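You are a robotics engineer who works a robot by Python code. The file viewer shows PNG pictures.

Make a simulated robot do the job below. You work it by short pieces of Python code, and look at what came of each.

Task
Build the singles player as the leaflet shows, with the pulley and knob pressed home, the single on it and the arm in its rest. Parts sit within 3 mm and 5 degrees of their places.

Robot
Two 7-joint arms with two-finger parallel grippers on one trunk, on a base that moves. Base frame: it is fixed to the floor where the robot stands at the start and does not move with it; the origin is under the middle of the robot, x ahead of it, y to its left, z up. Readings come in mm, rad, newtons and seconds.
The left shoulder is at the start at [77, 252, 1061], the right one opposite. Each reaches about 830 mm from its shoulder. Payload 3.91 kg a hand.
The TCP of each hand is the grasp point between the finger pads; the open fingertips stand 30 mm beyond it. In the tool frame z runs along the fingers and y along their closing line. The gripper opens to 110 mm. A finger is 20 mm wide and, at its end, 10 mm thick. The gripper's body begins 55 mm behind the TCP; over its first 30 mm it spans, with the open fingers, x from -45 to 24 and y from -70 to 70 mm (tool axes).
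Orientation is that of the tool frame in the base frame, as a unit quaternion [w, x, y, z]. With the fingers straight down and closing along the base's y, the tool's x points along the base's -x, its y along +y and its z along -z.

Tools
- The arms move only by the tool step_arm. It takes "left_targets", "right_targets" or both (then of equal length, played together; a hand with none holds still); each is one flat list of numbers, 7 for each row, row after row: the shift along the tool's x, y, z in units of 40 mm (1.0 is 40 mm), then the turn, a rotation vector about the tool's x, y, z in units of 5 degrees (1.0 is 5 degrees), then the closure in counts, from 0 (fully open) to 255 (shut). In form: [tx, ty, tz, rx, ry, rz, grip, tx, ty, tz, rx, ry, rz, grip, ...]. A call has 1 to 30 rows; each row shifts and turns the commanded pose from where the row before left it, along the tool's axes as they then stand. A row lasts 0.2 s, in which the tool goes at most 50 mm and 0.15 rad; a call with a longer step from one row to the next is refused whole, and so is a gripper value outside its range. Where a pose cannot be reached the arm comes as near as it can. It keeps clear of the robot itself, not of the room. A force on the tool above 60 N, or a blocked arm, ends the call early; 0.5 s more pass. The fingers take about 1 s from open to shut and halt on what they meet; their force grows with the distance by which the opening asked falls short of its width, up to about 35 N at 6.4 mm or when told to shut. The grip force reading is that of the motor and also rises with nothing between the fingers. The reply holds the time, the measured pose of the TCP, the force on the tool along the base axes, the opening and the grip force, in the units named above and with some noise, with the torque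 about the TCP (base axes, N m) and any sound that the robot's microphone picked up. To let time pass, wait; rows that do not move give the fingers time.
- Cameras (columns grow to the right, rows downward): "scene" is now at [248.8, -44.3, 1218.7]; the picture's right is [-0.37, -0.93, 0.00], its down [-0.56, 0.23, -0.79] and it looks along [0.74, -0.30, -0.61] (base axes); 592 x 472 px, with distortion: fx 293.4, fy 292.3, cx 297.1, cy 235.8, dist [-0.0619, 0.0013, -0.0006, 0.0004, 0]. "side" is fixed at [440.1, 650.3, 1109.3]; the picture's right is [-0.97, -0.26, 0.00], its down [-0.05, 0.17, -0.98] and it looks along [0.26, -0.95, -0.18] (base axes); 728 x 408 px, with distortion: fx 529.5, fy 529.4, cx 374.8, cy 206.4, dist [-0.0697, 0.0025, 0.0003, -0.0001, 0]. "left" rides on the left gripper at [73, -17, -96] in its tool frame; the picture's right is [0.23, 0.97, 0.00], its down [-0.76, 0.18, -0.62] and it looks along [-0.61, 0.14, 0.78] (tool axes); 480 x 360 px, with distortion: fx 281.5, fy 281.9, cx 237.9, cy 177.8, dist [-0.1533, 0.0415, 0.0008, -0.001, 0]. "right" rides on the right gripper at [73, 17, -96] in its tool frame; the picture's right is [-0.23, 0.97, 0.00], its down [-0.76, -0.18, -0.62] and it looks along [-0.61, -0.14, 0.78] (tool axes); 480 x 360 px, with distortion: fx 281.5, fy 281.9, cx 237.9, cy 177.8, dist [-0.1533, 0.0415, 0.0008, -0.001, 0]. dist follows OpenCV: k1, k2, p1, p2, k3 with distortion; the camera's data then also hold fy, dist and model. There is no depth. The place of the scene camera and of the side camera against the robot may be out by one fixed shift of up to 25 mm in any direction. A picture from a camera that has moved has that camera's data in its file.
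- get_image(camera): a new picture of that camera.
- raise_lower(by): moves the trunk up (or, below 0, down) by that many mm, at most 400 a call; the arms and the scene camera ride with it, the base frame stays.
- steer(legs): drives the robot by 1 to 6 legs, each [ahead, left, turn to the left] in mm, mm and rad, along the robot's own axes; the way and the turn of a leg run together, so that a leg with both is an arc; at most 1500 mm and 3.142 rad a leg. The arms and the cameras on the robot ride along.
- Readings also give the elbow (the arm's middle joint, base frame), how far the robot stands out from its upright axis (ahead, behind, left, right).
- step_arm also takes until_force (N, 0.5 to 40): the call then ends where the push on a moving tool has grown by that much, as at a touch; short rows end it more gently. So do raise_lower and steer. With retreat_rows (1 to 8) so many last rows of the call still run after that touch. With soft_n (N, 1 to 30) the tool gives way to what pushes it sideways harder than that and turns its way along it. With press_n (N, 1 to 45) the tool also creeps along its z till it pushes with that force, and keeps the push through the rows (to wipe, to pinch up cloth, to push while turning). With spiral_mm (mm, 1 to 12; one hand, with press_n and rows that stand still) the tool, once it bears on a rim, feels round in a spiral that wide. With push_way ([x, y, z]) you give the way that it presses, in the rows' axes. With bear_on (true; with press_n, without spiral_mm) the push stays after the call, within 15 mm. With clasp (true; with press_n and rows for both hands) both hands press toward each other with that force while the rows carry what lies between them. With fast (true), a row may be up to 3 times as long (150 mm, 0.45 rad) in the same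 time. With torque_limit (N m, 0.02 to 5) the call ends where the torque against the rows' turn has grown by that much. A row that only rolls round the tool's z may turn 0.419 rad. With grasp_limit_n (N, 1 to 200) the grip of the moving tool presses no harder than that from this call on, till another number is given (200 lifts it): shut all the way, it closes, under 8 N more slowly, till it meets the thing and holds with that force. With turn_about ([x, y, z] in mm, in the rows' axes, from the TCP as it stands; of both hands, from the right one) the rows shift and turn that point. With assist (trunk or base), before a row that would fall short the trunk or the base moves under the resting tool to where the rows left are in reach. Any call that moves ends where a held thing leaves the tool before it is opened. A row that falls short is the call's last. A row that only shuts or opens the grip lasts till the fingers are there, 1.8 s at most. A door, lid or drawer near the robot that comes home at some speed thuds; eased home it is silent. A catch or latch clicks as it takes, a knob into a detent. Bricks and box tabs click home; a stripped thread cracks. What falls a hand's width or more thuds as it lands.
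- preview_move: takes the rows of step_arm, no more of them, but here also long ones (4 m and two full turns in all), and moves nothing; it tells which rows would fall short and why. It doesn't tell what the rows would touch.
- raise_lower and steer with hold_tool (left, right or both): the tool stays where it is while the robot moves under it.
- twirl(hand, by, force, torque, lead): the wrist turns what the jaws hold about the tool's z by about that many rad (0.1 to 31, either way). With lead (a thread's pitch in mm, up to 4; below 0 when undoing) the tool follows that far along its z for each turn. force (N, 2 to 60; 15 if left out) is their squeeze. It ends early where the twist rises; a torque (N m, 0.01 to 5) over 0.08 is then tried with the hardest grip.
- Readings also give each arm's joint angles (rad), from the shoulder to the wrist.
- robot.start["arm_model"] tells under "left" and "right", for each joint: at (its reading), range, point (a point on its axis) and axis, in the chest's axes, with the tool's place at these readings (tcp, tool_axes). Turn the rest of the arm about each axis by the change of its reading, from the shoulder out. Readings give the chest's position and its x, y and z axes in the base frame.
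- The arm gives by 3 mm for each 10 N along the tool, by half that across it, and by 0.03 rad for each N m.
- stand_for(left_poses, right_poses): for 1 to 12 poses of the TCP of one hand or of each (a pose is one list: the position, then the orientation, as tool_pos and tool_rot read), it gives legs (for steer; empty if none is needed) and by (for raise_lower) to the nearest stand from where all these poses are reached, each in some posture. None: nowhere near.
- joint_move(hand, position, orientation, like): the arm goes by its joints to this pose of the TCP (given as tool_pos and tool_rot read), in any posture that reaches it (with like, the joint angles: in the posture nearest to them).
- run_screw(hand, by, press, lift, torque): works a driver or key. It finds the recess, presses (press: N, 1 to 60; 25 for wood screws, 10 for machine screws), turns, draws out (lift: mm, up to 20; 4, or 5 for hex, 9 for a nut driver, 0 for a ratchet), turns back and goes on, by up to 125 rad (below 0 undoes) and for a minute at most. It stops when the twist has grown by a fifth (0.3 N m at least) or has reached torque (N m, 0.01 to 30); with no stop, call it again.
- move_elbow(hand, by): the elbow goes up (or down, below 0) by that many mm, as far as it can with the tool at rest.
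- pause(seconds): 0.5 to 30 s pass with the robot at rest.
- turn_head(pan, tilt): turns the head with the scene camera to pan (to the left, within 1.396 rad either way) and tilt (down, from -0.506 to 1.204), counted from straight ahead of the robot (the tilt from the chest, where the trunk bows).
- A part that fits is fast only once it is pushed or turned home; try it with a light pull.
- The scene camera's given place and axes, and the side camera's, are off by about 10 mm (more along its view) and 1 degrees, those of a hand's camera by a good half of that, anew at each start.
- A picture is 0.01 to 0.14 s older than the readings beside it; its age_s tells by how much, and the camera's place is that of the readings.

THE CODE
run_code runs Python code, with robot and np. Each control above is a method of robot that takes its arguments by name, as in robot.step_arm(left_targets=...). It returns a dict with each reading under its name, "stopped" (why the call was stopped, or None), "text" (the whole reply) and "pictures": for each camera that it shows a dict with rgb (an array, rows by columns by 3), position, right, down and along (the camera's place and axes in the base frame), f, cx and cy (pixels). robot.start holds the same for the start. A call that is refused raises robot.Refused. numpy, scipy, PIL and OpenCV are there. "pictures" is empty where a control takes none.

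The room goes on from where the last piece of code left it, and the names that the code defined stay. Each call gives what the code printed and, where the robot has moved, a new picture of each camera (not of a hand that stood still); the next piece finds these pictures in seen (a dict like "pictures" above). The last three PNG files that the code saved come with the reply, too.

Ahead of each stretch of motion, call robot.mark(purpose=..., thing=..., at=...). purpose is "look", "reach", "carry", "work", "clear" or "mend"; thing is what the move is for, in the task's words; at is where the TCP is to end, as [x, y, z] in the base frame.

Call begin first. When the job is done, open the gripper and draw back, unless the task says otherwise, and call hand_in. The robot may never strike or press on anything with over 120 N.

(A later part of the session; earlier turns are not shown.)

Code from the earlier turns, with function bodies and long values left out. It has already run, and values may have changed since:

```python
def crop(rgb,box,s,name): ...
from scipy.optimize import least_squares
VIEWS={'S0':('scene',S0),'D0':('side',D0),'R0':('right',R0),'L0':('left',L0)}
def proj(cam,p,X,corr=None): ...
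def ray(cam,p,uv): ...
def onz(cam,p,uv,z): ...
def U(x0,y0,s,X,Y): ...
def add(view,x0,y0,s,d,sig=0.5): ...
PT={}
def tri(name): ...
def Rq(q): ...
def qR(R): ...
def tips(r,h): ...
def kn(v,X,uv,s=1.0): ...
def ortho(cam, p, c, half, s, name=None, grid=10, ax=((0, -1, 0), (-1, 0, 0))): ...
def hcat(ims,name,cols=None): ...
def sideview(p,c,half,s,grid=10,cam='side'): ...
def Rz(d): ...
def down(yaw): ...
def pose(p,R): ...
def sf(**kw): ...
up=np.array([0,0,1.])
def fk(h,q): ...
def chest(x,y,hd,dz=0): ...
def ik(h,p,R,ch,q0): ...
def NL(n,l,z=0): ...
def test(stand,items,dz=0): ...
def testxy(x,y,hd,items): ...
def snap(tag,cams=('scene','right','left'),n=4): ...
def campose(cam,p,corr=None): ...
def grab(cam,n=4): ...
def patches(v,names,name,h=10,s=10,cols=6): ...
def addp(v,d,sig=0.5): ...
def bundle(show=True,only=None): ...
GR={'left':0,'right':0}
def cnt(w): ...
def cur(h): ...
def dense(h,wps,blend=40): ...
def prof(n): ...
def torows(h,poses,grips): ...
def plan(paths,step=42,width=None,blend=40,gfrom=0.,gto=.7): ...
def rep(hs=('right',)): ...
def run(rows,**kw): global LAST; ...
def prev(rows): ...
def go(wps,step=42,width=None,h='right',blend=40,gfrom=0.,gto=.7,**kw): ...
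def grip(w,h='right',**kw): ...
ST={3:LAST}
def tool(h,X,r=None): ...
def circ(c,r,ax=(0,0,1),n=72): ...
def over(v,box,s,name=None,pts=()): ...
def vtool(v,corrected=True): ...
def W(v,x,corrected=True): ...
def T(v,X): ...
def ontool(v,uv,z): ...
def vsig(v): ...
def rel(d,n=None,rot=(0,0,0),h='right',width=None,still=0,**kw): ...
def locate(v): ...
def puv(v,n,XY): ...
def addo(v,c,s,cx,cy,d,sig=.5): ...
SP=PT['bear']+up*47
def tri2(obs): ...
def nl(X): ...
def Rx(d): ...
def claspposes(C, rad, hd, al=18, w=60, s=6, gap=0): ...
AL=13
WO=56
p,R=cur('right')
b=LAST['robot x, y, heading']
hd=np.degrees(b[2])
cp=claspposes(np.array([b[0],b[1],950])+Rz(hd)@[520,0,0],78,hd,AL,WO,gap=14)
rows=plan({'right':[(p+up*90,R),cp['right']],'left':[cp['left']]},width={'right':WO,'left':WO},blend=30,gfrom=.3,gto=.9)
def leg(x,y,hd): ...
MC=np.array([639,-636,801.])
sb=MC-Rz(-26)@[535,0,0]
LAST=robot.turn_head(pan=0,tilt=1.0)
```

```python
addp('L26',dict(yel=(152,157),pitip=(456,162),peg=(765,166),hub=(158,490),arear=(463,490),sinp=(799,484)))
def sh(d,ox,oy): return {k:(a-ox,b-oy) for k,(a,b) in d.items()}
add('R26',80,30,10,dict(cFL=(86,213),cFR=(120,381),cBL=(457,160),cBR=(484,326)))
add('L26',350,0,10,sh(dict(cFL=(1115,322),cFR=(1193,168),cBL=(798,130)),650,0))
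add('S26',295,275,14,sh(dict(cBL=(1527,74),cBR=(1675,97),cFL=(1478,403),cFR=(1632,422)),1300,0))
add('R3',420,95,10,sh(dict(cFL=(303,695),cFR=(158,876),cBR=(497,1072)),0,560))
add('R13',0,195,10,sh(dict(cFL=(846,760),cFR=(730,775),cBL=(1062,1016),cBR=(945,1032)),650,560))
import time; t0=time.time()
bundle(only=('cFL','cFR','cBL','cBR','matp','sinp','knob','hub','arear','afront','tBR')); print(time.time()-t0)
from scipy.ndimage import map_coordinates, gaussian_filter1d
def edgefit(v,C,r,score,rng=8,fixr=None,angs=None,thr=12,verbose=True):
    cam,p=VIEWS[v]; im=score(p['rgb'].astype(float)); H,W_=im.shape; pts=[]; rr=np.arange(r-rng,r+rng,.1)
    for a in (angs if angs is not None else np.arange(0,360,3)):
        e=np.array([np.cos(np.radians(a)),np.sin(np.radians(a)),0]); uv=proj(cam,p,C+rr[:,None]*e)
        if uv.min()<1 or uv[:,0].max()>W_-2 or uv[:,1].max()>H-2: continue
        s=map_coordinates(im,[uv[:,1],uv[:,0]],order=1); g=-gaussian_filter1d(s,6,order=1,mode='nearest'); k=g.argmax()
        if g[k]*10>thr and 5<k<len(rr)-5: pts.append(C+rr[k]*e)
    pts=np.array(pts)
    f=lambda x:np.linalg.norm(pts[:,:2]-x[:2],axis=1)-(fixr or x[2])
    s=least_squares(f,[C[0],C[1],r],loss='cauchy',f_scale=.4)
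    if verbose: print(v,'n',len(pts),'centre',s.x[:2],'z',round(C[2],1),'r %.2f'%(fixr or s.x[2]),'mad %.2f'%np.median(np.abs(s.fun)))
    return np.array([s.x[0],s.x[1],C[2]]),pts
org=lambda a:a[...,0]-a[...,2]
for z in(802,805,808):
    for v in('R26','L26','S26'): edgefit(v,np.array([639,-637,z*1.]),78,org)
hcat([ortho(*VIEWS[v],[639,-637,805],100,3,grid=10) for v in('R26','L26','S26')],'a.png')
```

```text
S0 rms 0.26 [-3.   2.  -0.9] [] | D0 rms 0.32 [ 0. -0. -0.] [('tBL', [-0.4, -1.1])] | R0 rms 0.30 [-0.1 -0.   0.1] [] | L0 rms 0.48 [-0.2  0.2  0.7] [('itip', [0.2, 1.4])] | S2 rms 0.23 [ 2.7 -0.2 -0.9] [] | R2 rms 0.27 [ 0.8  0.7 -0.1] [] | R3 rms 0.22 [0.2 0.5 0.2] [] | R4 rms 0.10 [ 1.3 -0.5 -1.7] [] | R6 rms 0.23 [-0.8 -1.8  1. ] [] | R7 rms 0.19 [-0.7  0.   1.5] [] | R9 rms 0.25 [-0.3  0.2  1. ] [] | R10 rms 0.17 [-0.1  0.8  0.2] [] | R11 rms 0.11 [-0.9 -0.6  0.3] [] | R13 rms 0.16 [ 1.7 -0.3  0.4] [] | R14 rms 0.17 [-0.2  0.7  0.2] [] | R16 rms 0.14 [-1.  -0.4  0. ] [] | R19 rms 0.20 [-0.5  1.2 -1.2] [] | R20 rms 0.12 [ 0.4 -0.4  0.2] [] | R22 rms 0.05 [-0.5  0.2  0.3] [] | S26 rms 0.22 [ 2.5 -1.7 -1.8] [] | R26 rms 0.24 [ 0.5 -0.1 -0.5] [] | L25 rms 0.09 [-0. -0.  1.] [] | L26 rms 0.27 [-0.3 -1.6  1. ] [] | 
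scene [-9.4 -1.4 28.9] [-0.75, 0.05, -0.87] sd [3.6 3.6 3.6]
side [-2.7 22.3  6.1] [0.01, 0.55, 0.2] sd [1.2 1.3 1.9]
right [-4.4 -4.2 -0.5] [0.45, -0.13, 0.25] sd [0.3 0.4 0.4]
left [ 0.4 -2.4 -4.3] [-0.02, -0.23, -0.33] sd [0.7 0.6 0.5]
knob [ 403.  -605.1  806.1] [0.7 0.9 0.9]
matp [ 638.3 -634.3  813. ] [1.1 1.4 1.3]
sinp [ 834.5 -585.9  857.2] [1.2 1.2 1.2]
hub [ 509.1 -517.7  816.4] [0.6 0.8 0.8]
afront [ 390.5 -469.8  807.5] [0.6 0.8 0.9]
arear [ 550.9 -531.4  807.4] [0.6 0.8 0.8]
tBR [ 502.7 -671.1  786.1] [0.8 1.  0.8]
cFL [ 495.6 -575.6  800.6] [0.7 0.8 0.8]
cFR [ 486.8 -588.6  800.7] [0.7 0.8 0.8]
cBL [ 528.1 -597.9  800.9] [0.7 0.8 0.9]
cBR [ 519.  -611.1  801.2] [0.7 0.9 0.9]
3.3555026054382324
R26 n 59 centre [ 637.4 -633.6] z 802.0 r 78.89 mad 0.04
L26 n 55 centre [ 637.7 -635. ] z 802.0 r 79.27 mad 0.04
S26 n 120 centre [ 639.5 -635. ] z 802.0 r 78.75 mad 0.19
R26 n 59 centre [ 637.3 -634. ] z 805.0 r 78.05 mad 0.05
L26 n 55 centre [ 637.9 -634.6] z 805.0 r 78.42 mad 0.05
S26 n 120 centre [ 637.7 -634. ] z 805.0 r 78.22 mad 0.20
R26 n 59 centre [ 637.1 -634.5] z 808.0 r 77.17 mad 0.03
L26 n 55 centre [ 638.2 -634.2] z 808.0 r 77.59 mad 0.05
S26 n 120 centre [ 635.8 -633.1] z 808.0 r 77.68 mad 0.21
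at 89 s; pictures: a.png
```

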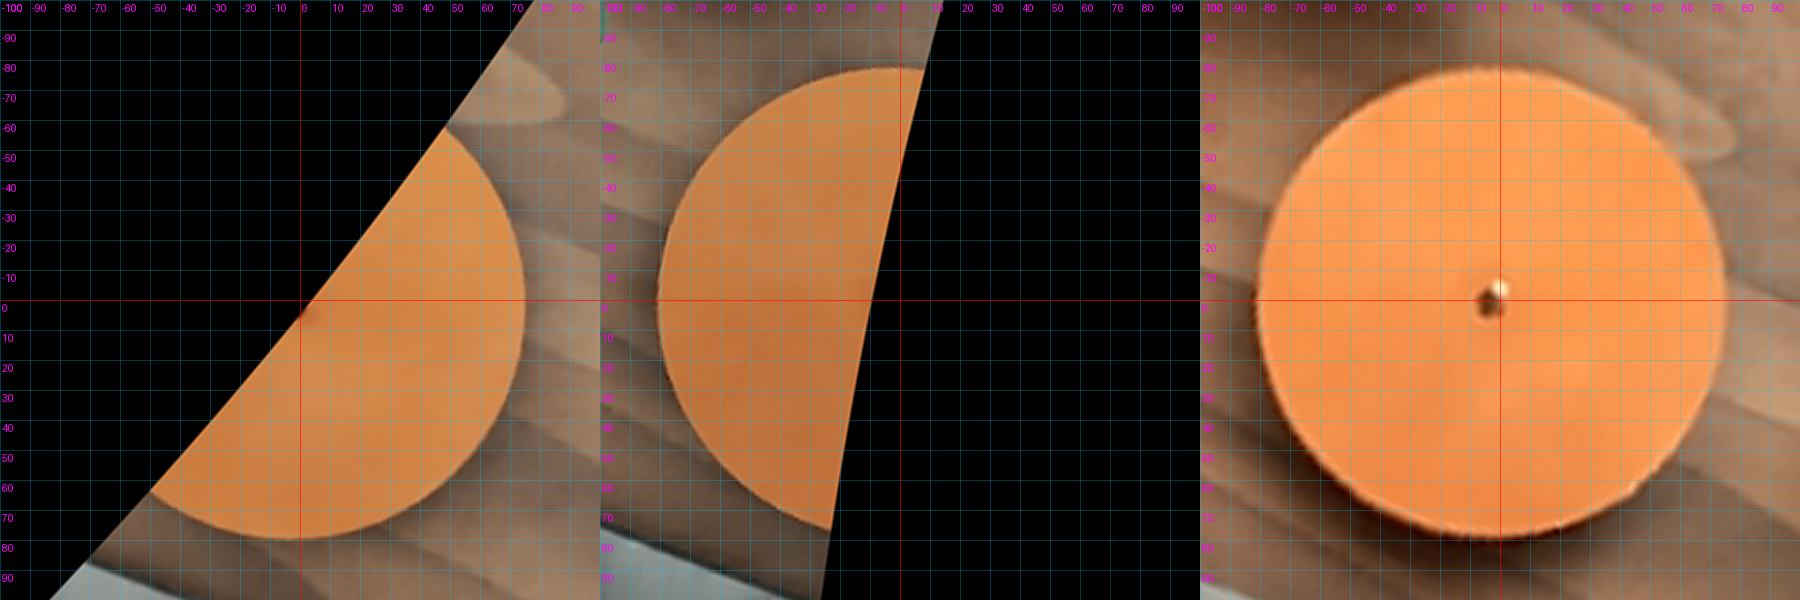

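```python
MC=np.array([637.6,-634.2,801.5]); HD=-25.6
cp=claspposes(MC,78,HD,AL,WO,s=6,gap=7)
def aim(cp,tag): return {h:[(cur(h)[0]+cp[h][0]-vtool(h[0].upper()+str(tag))[0],cp[h][1])] for h in cp}
run(plan(aim(cp,26),step=28))
LAST=robot.pause(seconds=0.5); rep(('right','left'))
snap(27,('right','left','scene','side')); ST[27]=LAST
for c in 'RLS': VIEWS[c+'27'][1]['_v']=VIEWS[c+'26'][1]['_v'].copy()
def discfit(v,C,r,score,**kw):
    # centre and height of a level disc of known radius, as this view sees it
    C=np.array(C,float); t,_=campose(*VIEWS[v])
    for it in range(2):
        c,pts=edgefit(v,C,r,score,verbose=False,**kw); e=np.linalg.norm(pts[:,:2]-c[:2],axis=1); r1=np.median(e)
        C=t+(c-t)*r/r1
    print(v,'disc',C,'n',len(pts),'mad %.2f'%np.median(np.abs(e-r1))); return C
for h in cp:
    v=h[0].upper()+'27'; C=discfit(v,MC+up*3.8,78.1,org); print(h,'tool rel. disc',Rz(-HD)@(vtool(v)[0]-C),'want',Rz(-HD)@(cp[h][0]-MC-up*3.8))
over('D27',(380,190,480,250),12,'c.png',[W('L27',[[10,28,30],[10,-28,30]]),W('R27',[[10,28,30],[10,-28,30]])])
```

```text
right [ 596.1 -720.5  824.7] rpy [  -0.2   12.9 -115.6] F [0.1, -0.1, 1.0] T [0.03, 0.0, 0.0] w 55.0 g 0.0 q [1.81, 0.52, -1.63, 1.57, -1.66, 1.21, -0.53]
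left [ 677.1 -548.   822.8] rpy [-0.  12.9 64.3] F [-0.5, 0.6, 0.2] T [-0.01, 0.02, -0.01] w 56.1 g 0.1 q [1.82, 0.52, -1.66, 1.57, -1.65, 1.19, -0.52]
t 90.6 stopped None []
right [ 596.3 -720.3  825. ] rpy [  -0.    12.9 -115.6] F [-0.9, 0.4, 0.3] T [-0.02, 0.02, 0.01] w 55.0 g 0.1 q [1.81, 0.52, -1.63, 1.57, -1.66, 1.21, -0.53]
left [ 677.1 -548.   823. ] rpy [-0.  12.9 64.3] F [0.1, -0.9, -0.8] T [0.04, 0.01, 0.03] w 56.1 g 0.1 q [1.82, 0.52, -1.65, 1.57, -1.65, 1.19, -0.52]
t 91.1 stopped None ['left_mean force: [-0.21, 0.22, -0.01]', 'right_mean force: [-0.26, -0.05, -0.38]']
R27 disc [ 637.2 -635.4  805.3] n 52 mad 0.01
right tool rel. disc [ -0.1 -95.1  18.3] want [  0.  -94.9  17.3]
L27 disc [ 637.1 -634.7  806.7] n 51 mad 0.01
left tool rel. disc [-1.9 95.5 16.4] want [-0.  94.9 17.3]
at 91 s; pictures: scene, right, left, side, c.png
```

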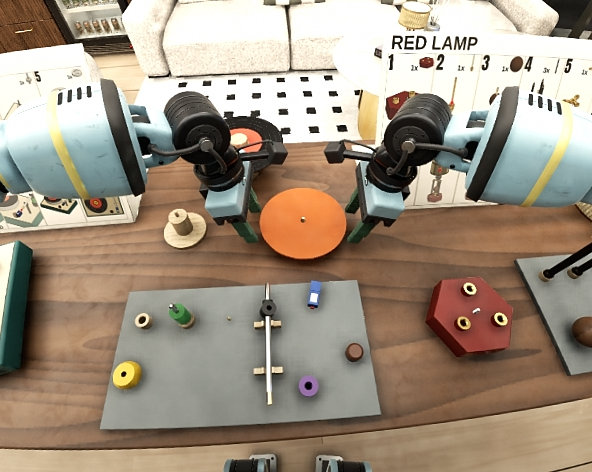

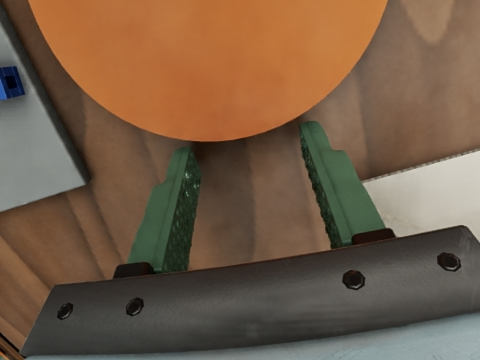

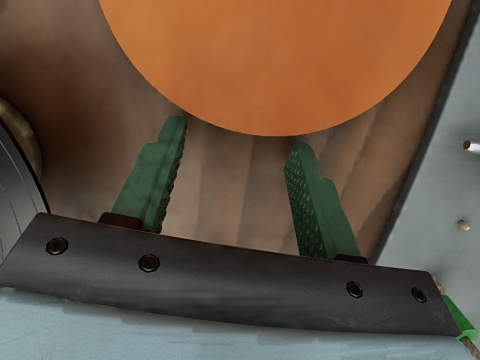

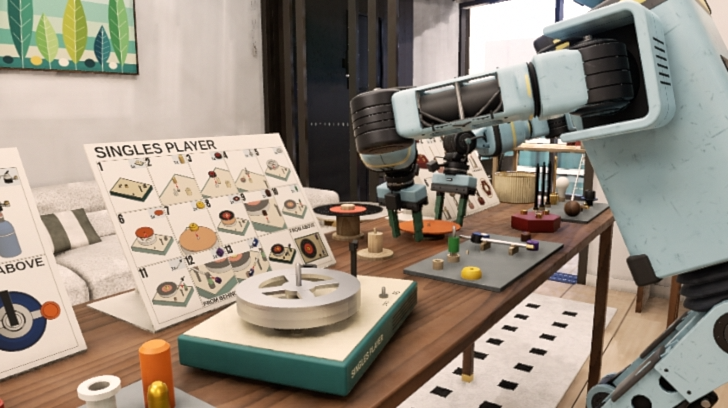

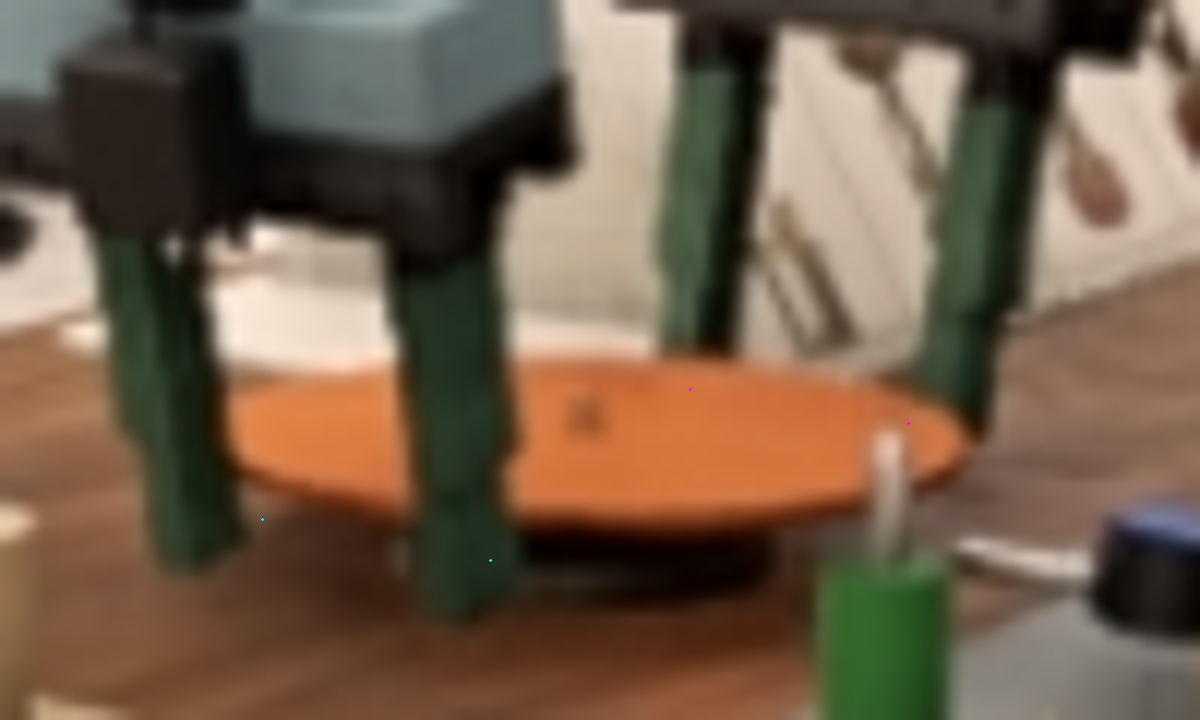

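```python
DC={h:discfit(h[0].upper()+'27',MC+up*3.8,78.1,org) for h in cp}
def closein(tag,DC,rad,th,gap,s=6):
    paths={}
    for h in DC:
        q,R=claspposes(DC[h]-up*th,rad,HD,AL,WO,s=s,gap=gap)[h]; paths[h]=[(cur(h)[0]+q-vtool(h[0].upper()+str(tag))[0],None)]
    return plan(paths,step=4)
run(closein(27,DC,78,3.8,1.0))
def still(n): return {h+'_targets':([0.]*6+[GR[h]])*n for h in('right','left')}
run(still(8),clasp=True,press_n=6)
print(LAST['text'])
snap(28,('right','left','scene'))
for c in 'RLS': VIEWS[c+'28'][1]['_v']=VIEWS[c+'26'][1]['_v'].copy()
for h in cp:
    v=h[0].upper()+'28'; C=discfit(v,MC+up*3.8,78.1,org); print(h,'tool rel. disc',Rz(-HD)@(vtool(v)[0]-C),T(v,C))
```

```text
R27 disc [ 637.2 -635.4  805.3] n 52 mad 0.01
L27 disc [ 637.1 -634.7  806.7] n 51 mad 0.01
right [ 598.  -714.6  822.9] rpy [  -0.    12.9 -115.6] F [0.1, 0.7, -0.5] T [-0.01, 0.04, -0.05] w 55.0 g 0.0 q [1.8, 0.5, -1.63, 1.56, -1.66, 1.2, -0.52]
left [ 677.9 -554.2  823.9] rpy [-0.  12.9 64.3] F [-0.2, 0.1, -0.2] T [-0.02, -0.01, -0.04] w 56.1 g 0.0 q [1.82, 0.49, -1.65, 1.55, -1.65, 1.19, -0.52]
t 92.0 stopped None []
right [ 602.7 -712.1  823.7] rpy [   0.    12.6 -116. ] F [-1.4, -5.4, 0.9] T [-0.09, 0.02, -0.09] w 55.0 g 0.1 q [1.8, 0.49, -1.63, 1.55, -1.67, 1.21, -0.5]
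left [ 676.2 -558.5  824.8] rpy [ 0.2 12.5 64. ] F [0.3, 6.1, 1.5] T [0.11, 0.02, -0.15] w 56.4 g 1.0 q [1.82, 0.48, -1.65, 1.54, -1.65, 1.2, -0.52]
t 93.7 stopped None ['left_mean force: [0.94, 4.07, 0.97]', 'right_mean force: [-0.97, -3.74, 0.36]']
time_s: 93.7
left_tool_pos: [676.2, -558.5, 824.8]
left_tool_rot: [-0.093, -0.527, 0.843, -0.056]
left_ft_force: [0.3, 6.1, 1.5]
left_mean force: [0.94, 4.07, 0.97]
left_ft_torque: [0.11, 0.02, -0.15]
left_width: 56.4
left_grip_force: 1.0
left_joint angles: [1.822, 0.478, -1.651, 1.539, -1.646, 1.201, -0.524]
left_elbow: [655.5, -220.1, 1068.9]
right_tool_pos: [602.7, -712.1, 823.7]
right_tool_rot: [-0.058, 0.843, 0.527, 0.093]
right_ft_force: [-1.4, -5.4, 0.9]
right_mean force: [-0.97, -3.74, 0.36]
right_ft_torque: [-0.09, 0.02, -0.09]
right_width: 55.0
right_grip_force: 0.1
right_joint angles: [1.805, 0.487, -1.63, 1.553, -1.667, 1.21, -0.503]
right_elbow: [326.2, -907.3, 1064.7]
left joints allow a turn about the tool's z of: [2.443, -3.491]
right joints allow a turn about the tool's z of: [3.491, -2.443]
trunk travel left (down, up): [-401.0, 113.0]
robot x, y, heading: [158.1, -406.0, -0.446]
stands out: [587.0, 290.0, 447.0, 449.0]
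chest position: [202.7, -425.8, 1147.0]
chest axes: [[0.8071, -0.3844, -0.4483], [0.43, 0.9028, 0.0], [0.4047, -0.1927, 0.8939]]
head pan, tilt: [0.002, 1.0]
R28 disc [ 637.8 -632.9  805. ] n 57 mad 0.01
right tool rel. disc [ -0.3 -84.9  16.4] [79.3 -0.  34.6]
L28 disc [ 638.  -634.6  806.1] n 57 mad 0.00
left tool rel. disc [ 1.  84.8 17.4] [79.1  0.5 35.2]
at 94 s; pictures: scene, right, left, side
```

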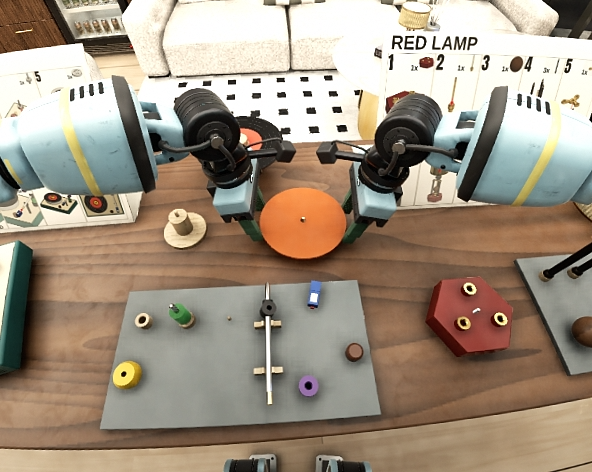

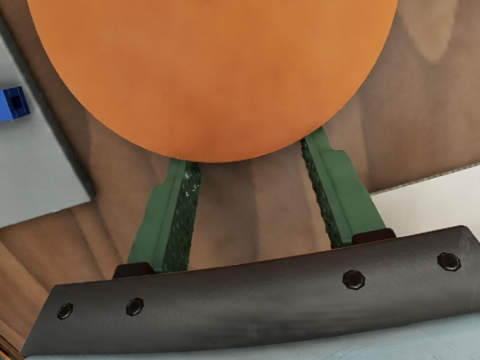

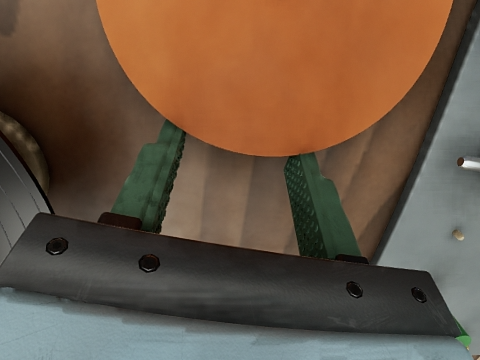

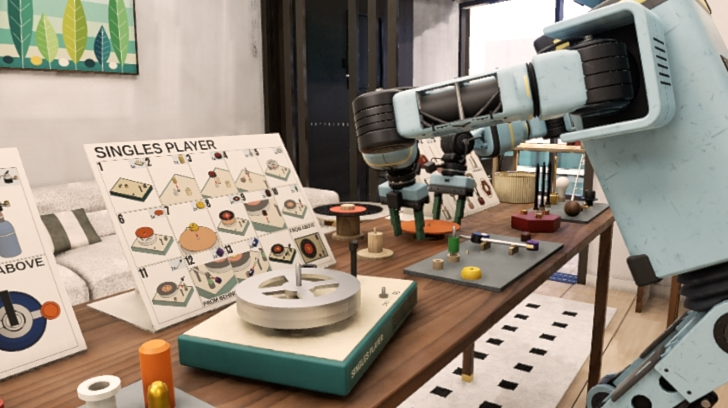

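```python
def both(d,n,dl=(0,0,0),dr=(0,0,0),hold=0,ease=True):
    u=np.diff(np.concatenate([[0],prof(n)])) if ease else np.ones(n)/n; out={}
    for h,e in(('right',dr),('left',dl)):
        R=cur(h)[1]; t=R.T@(np.array(d,float)+e)/40
        out[h+'_targets']=[float(a) for k in u for a in list(t*k)+[0,0,0,GR[h]]]+([0.]*6+[GR[h]])*hold
    return out
def cat(*rs): return {k:sum((r[k] for r in rs),[]) for k in rs[0]}
robot.mark(purpose='carry',thing='mat',at=[703,-45,893])
F=Rz(HD)@[1,0,0]
run(cat(both([0,0,0],1,dl=-.5*F,dr=.4*F,hold=2),both([0,0,22],5,hold=2)),clasp=True,press_n=8)
def fr():
    for h in('right','left'): print(h,'F',Rz(-HD)@LAST.get(h+'_mean force',LAST[h+'_ft_force']),'T',(Rz(-HD)@LAST[h+'_ft_torque']).round(2).tolist())
fr()
snap(29,('right','left','side'))
for c in 'RL': VIEWS[c+'29'][1]['_v']=VIEWS[c+'26'][1]['_v'].copy()
for h in cp:
    v=h[0].upper()+'29'; C=discfit(v,W(v,[79.2,0,35]),78.1,org); print(h,T(v,C))
over('D29',(380,190,480,250),12,'c.png')
```

```text
right [ 601.9 -710.2  844.2] rpy [  -0.1   12.4 -115.8] F [-3.0, -8.0, 0.1] T [-0.16, 0.07, -0.07] w 55.2 g 0.3 q [1.84, 0.49, -1.61, 1.57, -1.64, 1.25, -0.49]
left [ 676.1 -558.1  844.4] rpy [ 0.  12.2 64.2] F [3.3, 8.0, 0.0] T [0.2, -0.02, -0.11] w 56.4 g 0.4 q [1.85, 0.49, -1.63, 1.57, -1.63, 1.24, -0.51]
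t 95.9 stopped None ['left_mean force: [2.74, 7.68, 0.09]', 'right_mean force: [-3.15, -7.88, 0.25]']
right F [ 0.6 -8.5  0.2] T [-0.17, -0.01, -0.07]
left F [-0.8  8.1  0.1] T [0.19, 0.07, -0.11]
R29 disc [ 638.5 -634.5  827.2] n 58 mad 0.01
right [79.  -0.3 34.5]
L29 disc [ 637.9 -634.3  827.4] n 57 mad 0.02
left [79.2  0.2 34.7]
at 96 s; pictures: scene, right, left, side, c.png
```

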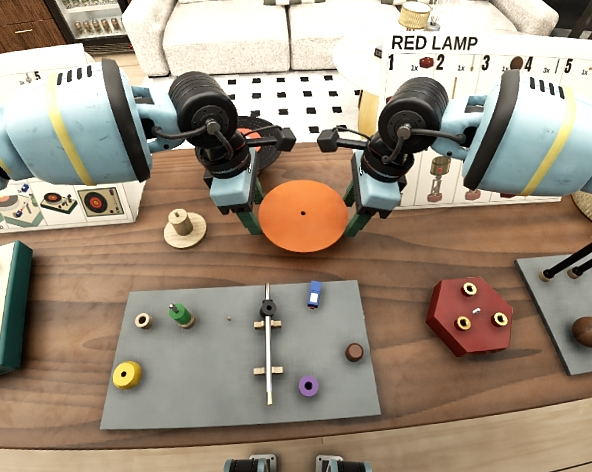

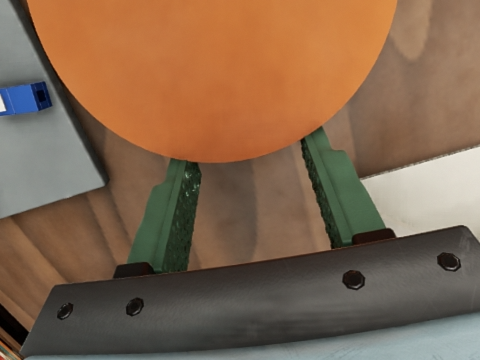

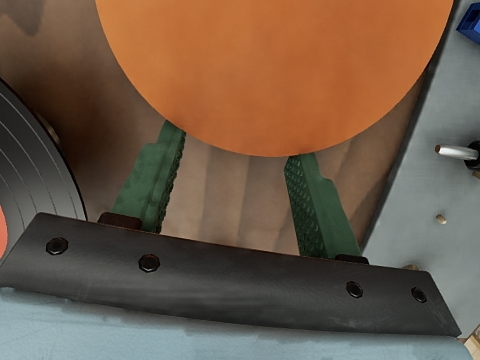

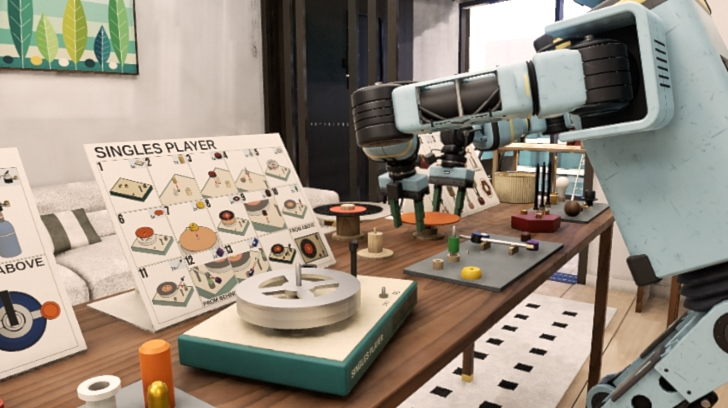

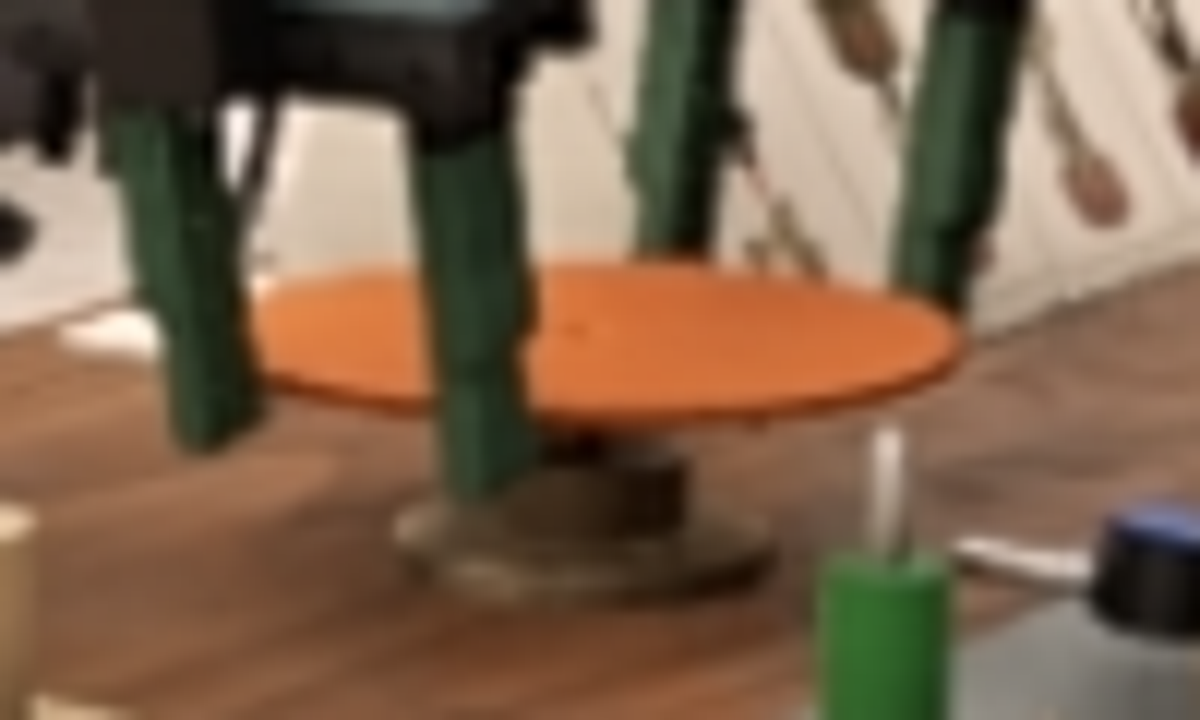

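```python
run(both([0,0,106],9,hold=2),clasp=True,press_n=8); fr()
def held(tag,rad,score,guess):
    Cs=[]
    for c in 'RL':
        v=c+str(tag); C=discfit(v,W(v,guess),rad,score); print('   in tool',T(v,C)); Cs.append(C)
    return np.mean(Cs,0)
snap(30,('right','left')); C=held(30,78.1,org,[79.2,0,35])
assert not LAST['stopped'] and C[2]>928
b=LAST['robot x, y, heading']; relc=Rz(-np.degrees(b[2]))@(C-[b[0],b[1],0]); sa=SP-Rz(-2)@relc; print(relc,sa)
LAST=robot.steer(legs=[leg(sa[0],sa[1],-2)]); rep(('right','left')); print(LAST['robot x, y, heading'])
HD=np.degrees(LAST['robot x, y, heading'][2]); fr()
snap(31,('right','left','scene','side')); C=held(31,78.1,org,[79.2,0,35])
PT['sp']=SP
patches('S31',['dFL','dFR','dBL','dBR','sock','ktip','sp','yel','tFL','tBL'],'a.png',h=12,s=9,cols=6)
patches('R31',['dFR','dBR','sock','ktip'],'b.png',h=20,s=7,cols=4)
```

```text
right [ 601.4 -711.5  950.3] rpy [  -0.    12.5 -115.8] F [-3.0, -7.9, 0.6] T [-0.14, 0.08, -0.05] w 55.3 g 0.8 q [1.99, 0.51, -1.51, 1.63, -1.52, 1.42, -0.46]
left [ 676.9 -558.1  950. ] rpy [ 0.1 12.1 64.1] F [3.0, 7.0, 0.1] T [0.11, -0.04, -0.18] w 56.4 g 1.2 q [2.0, 0.51, -1.53, 1.62, -1.5, 1.4, -0.47]
t 98.3 stopped None ['left_mean force: [2.6, 7.67, -0.07]', 'right_mean force: [-2.58, -7.43, -0.89]']
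right F [ 0.9 -7.8 -0.9] T [-0.16, 0.01, -0.05]
left F [-1.   8.  -0.1] T [0.12, 0.01, -0.18]
R30 disc [ 637.6 -635.7  932.5] n 58 mad 0.01
   in tool [78.8 -0.3 35. ]
L30 disc [ 639.5 -634.5  931.6] n 57 mad 0.02
   in tool [79.4  0.2 34.4]
[532.3   0.6 932. ] [171.3  58.5 -37.3]
right [698.6 -47.3 950.1] rpy [ -0.2  12.4 -92.3] F [0.3, -8.5, -0.7] T [-0.15, -0.02, -0.03] w 55.3 g 0.4 q [1.99, 0.51, -1.51, 1.63, -1.52, 1.42, -0.46]
left [706.4 124.1 950.3] rpy [ 0.1 12.2 87.7] F [-0.1, 8.8, -0.2] T [0.15, -0.01, -0.11] w 56.4 g 0.7 q [2.0, 0.51, -1.53, 1.62, -1.5, 1.4, -0.47]
t 115.1 stopped None []
[173.2, 56.4, -0.038]
right F [ 0.6 -8.5 -0.7] T [-0.15, -0.03, -0.03]
left F [-0.4  8.8 -0.2] T [0.15, -0.0, -0.11]
R31 disc [701.4  39.  932.5] n 58 mad 0.10
   in tool [78.8 -0.4 34.8]
L31 disc [700.2  38.8 931.7] n 57 mad 0.08
   in tool [79.3  0.2 34.6]
at 115 s; pictures: scene, right, left, side, a.png, b.png
```

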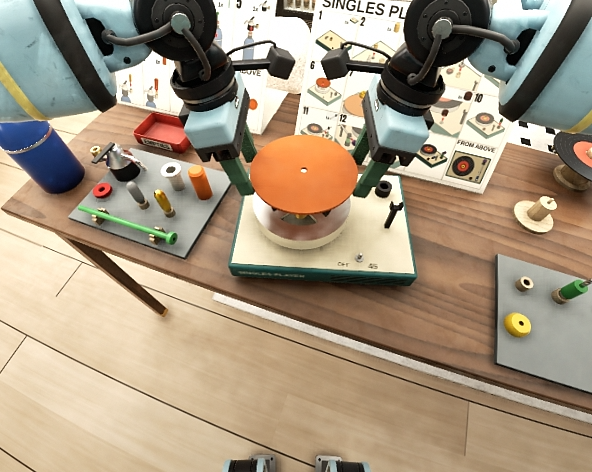

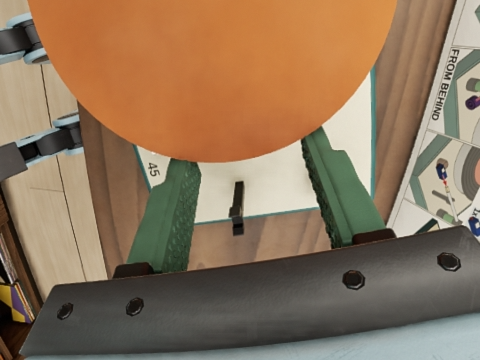

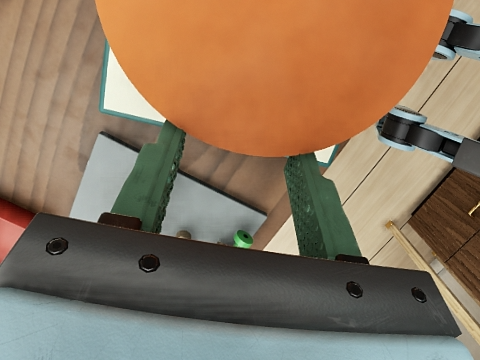

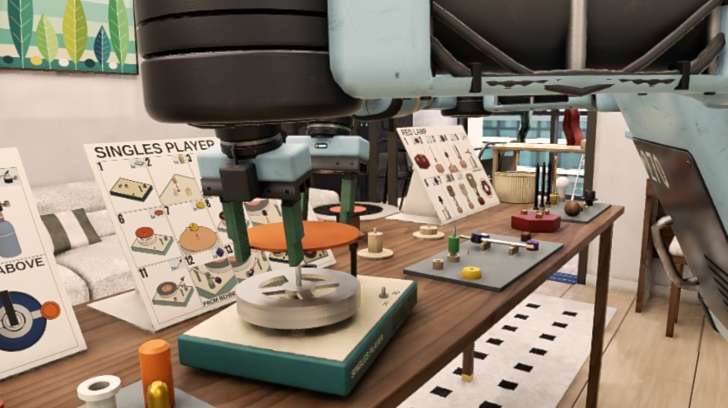

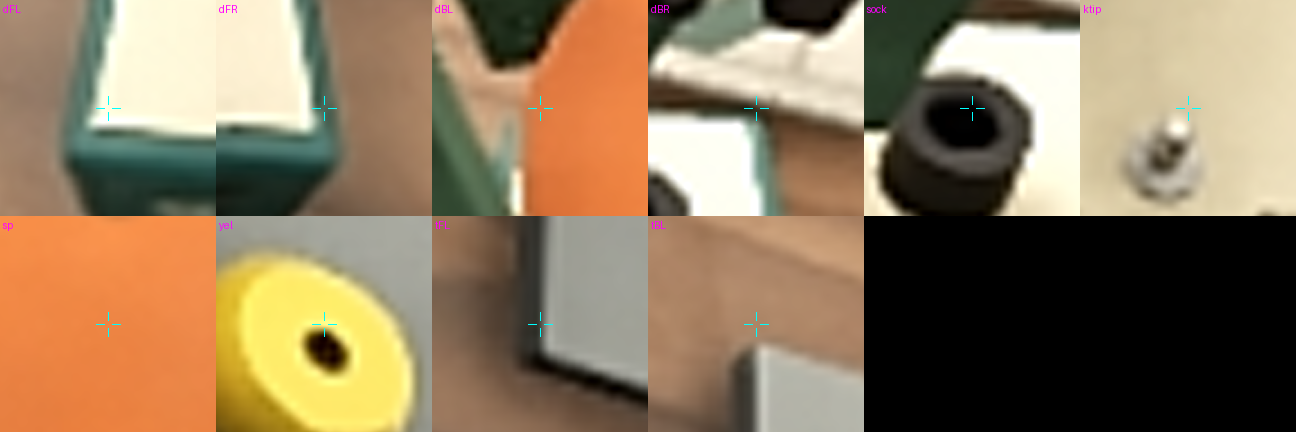

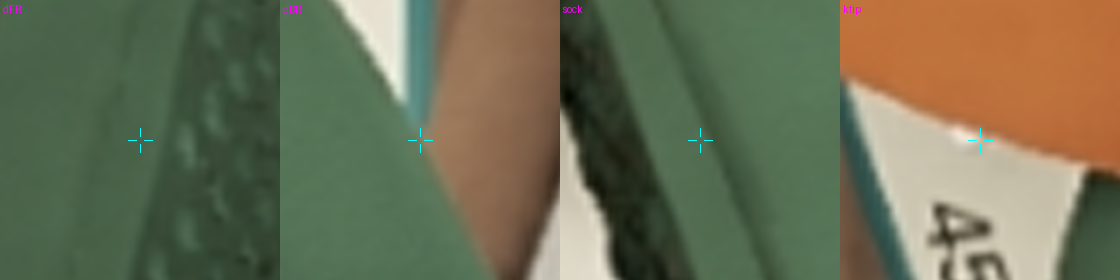

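```python
addp('S31',dict(dFL=(90,128),dFR=(316,131),dBR=(757,119),sock=(963,123),ktip=(1177,128),yel=(326,350),tFL=(543,352),tBL=(757,346)),.4); locate('S31')
org2=lambda a:a[...,0]-1.3*a[...,2]
edgefit('S31',np.array([701,39,932.]),78,org2,thr=10)
edgefit('S31',np.array([701,39,932.]),4,lambda a:a[...,2],rng=3.5,thr=5)
patches('L31',['dFL','dBL'],'b.png',h=20,s=7,cols=4)
sideview(VIEWS['D31'][1],SP*[1,1,0]+up*900,(90,55),9,5).save('a.png')
over('S31',(270,150,340,235),10,'c.png',[circ([701,39,932],4),[SP-up*k for k in range(0,32,2)]])
```

```text
S31 offset [ 3.8 -3.4 -1.3] [0.07, -0.09, 0.09] res [ 0.  -0.   0.2 -0.1 -0.6  0.2  0.3 -0.1  0.1  0.   0.1  0.1 -0.3  0.3  0.1 -0.4]
S31 n 118 centre [702.3  37.5] z 932.0 r 78.80 mad 0.51
S31 n 120 centre [701.7  38. ] z 932.0 r 3.90 mad 0.16
at 115 s; pictures: b.png, a.png, c.png
```

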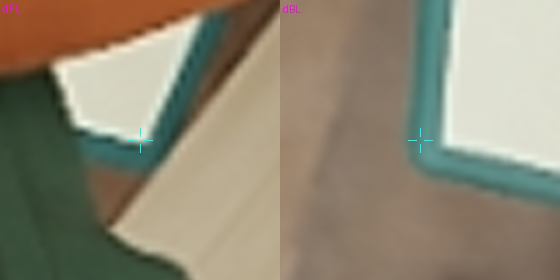

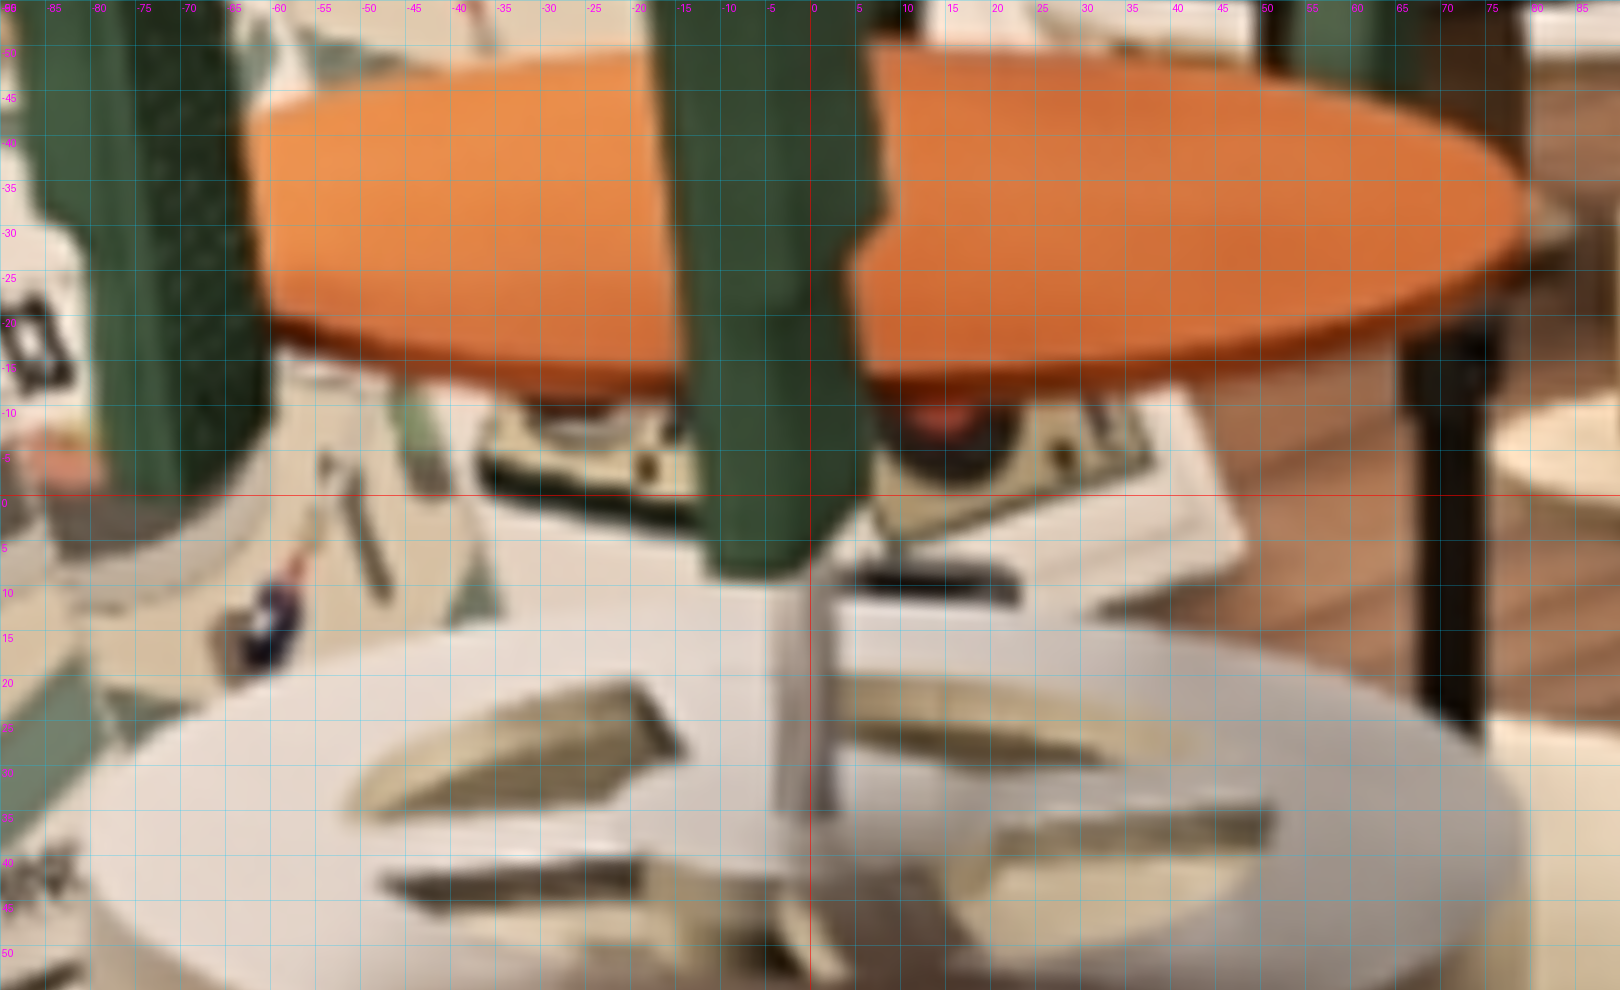

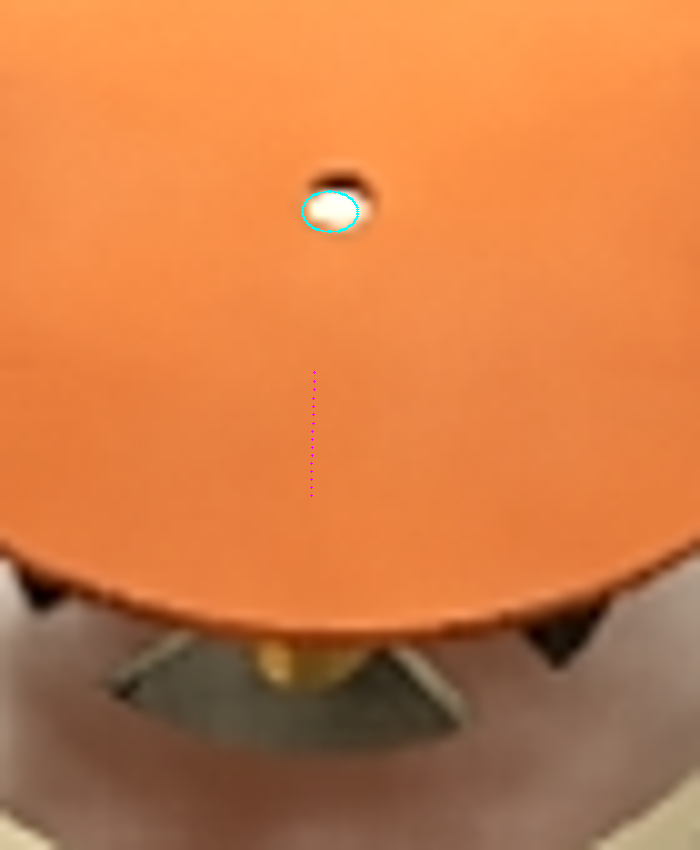

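```python
addp('L31',dict(dFL=(142,145),dBL=(442,147)),.4); locate('L31'); discfit('L31',W('L31',[79.2,0,35]),78.1,org)
run(both([1.0,3.0,-30],5,hold=3),clasp=True,press_n=8); fr()
snap(32,('right','left','scene','side'))
for c in 'LS': VIEWS[c+'32'][1]['_v']=VIEWS[c+'31'][1]['_v'].copy()
C=held(32,78.1,org,[79.2,0,35])
patches('L32',['dFL','dBL'],'b.png',h=20,s=7,cols=4)
sideview(VIEWS['D32'][1],SP*[1,1,0]+up*890,(90,40),9,5).save('a.png')
over('S32',(240,150,380,270),8,'c.png',[circ([703.6,40.7,902],4.8),[SP-up*k for k in range(0,32,2)],[PT['ktip'],PT['dFL']],circ(SP*[1,1,0]+up*864,80)])
```

```text
L31 offset [ 1.5 -1.3  2.4] [-0.01, -0.05, 0.04] res [ 0.1 -0.1 -0.1  0. ]
L31 disc [701.9  37.5 934.1] n 57 mad 0.09
right [699.3 -43.6 921.3] rpy [ -0.2  12.4 -92.3] F [0.1, -6.8, 0.8] T [-0.1, 0.02, -0.05] w 55.4 g 1.0 q [1.94, 0.5, -1.53, 1.62, -1.56, 1.37, -0.46]
left [706.4 125.5 921.8] rpy [ 0.1 12.2 87.7] F [-0.2, 7.7, -1.0] T [0.17, 0.0, -0.14] w 56.6 g 1.1 q [1.96, 0.51, -1.55, 1.62, -1.54, 1.36, -0.48]
t 117.0 stopped None ['left_mean force: [-0.56, 7.48, -0.33]', 'right_mean force: [0.18, -7.75, -0.19]']
right F [ 0.5 -7.7 -0.2] T [-0.1, 0.02, -0.05]
left F [-0.8  7.5 -0.3] T [0.17, 0.01, -0.14]
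R32 disc [701.4  41.  902.4] n 58 mad 0.09
   in tool [79.  -0.4 34.7]
L32 disc [703.9  40.7 903.9] n 57 mad 0.09
   in tool [79.2  0.2 34.7]
at 117 s; pictures: scene, right, left, side, b.png, a.png, c.png
```

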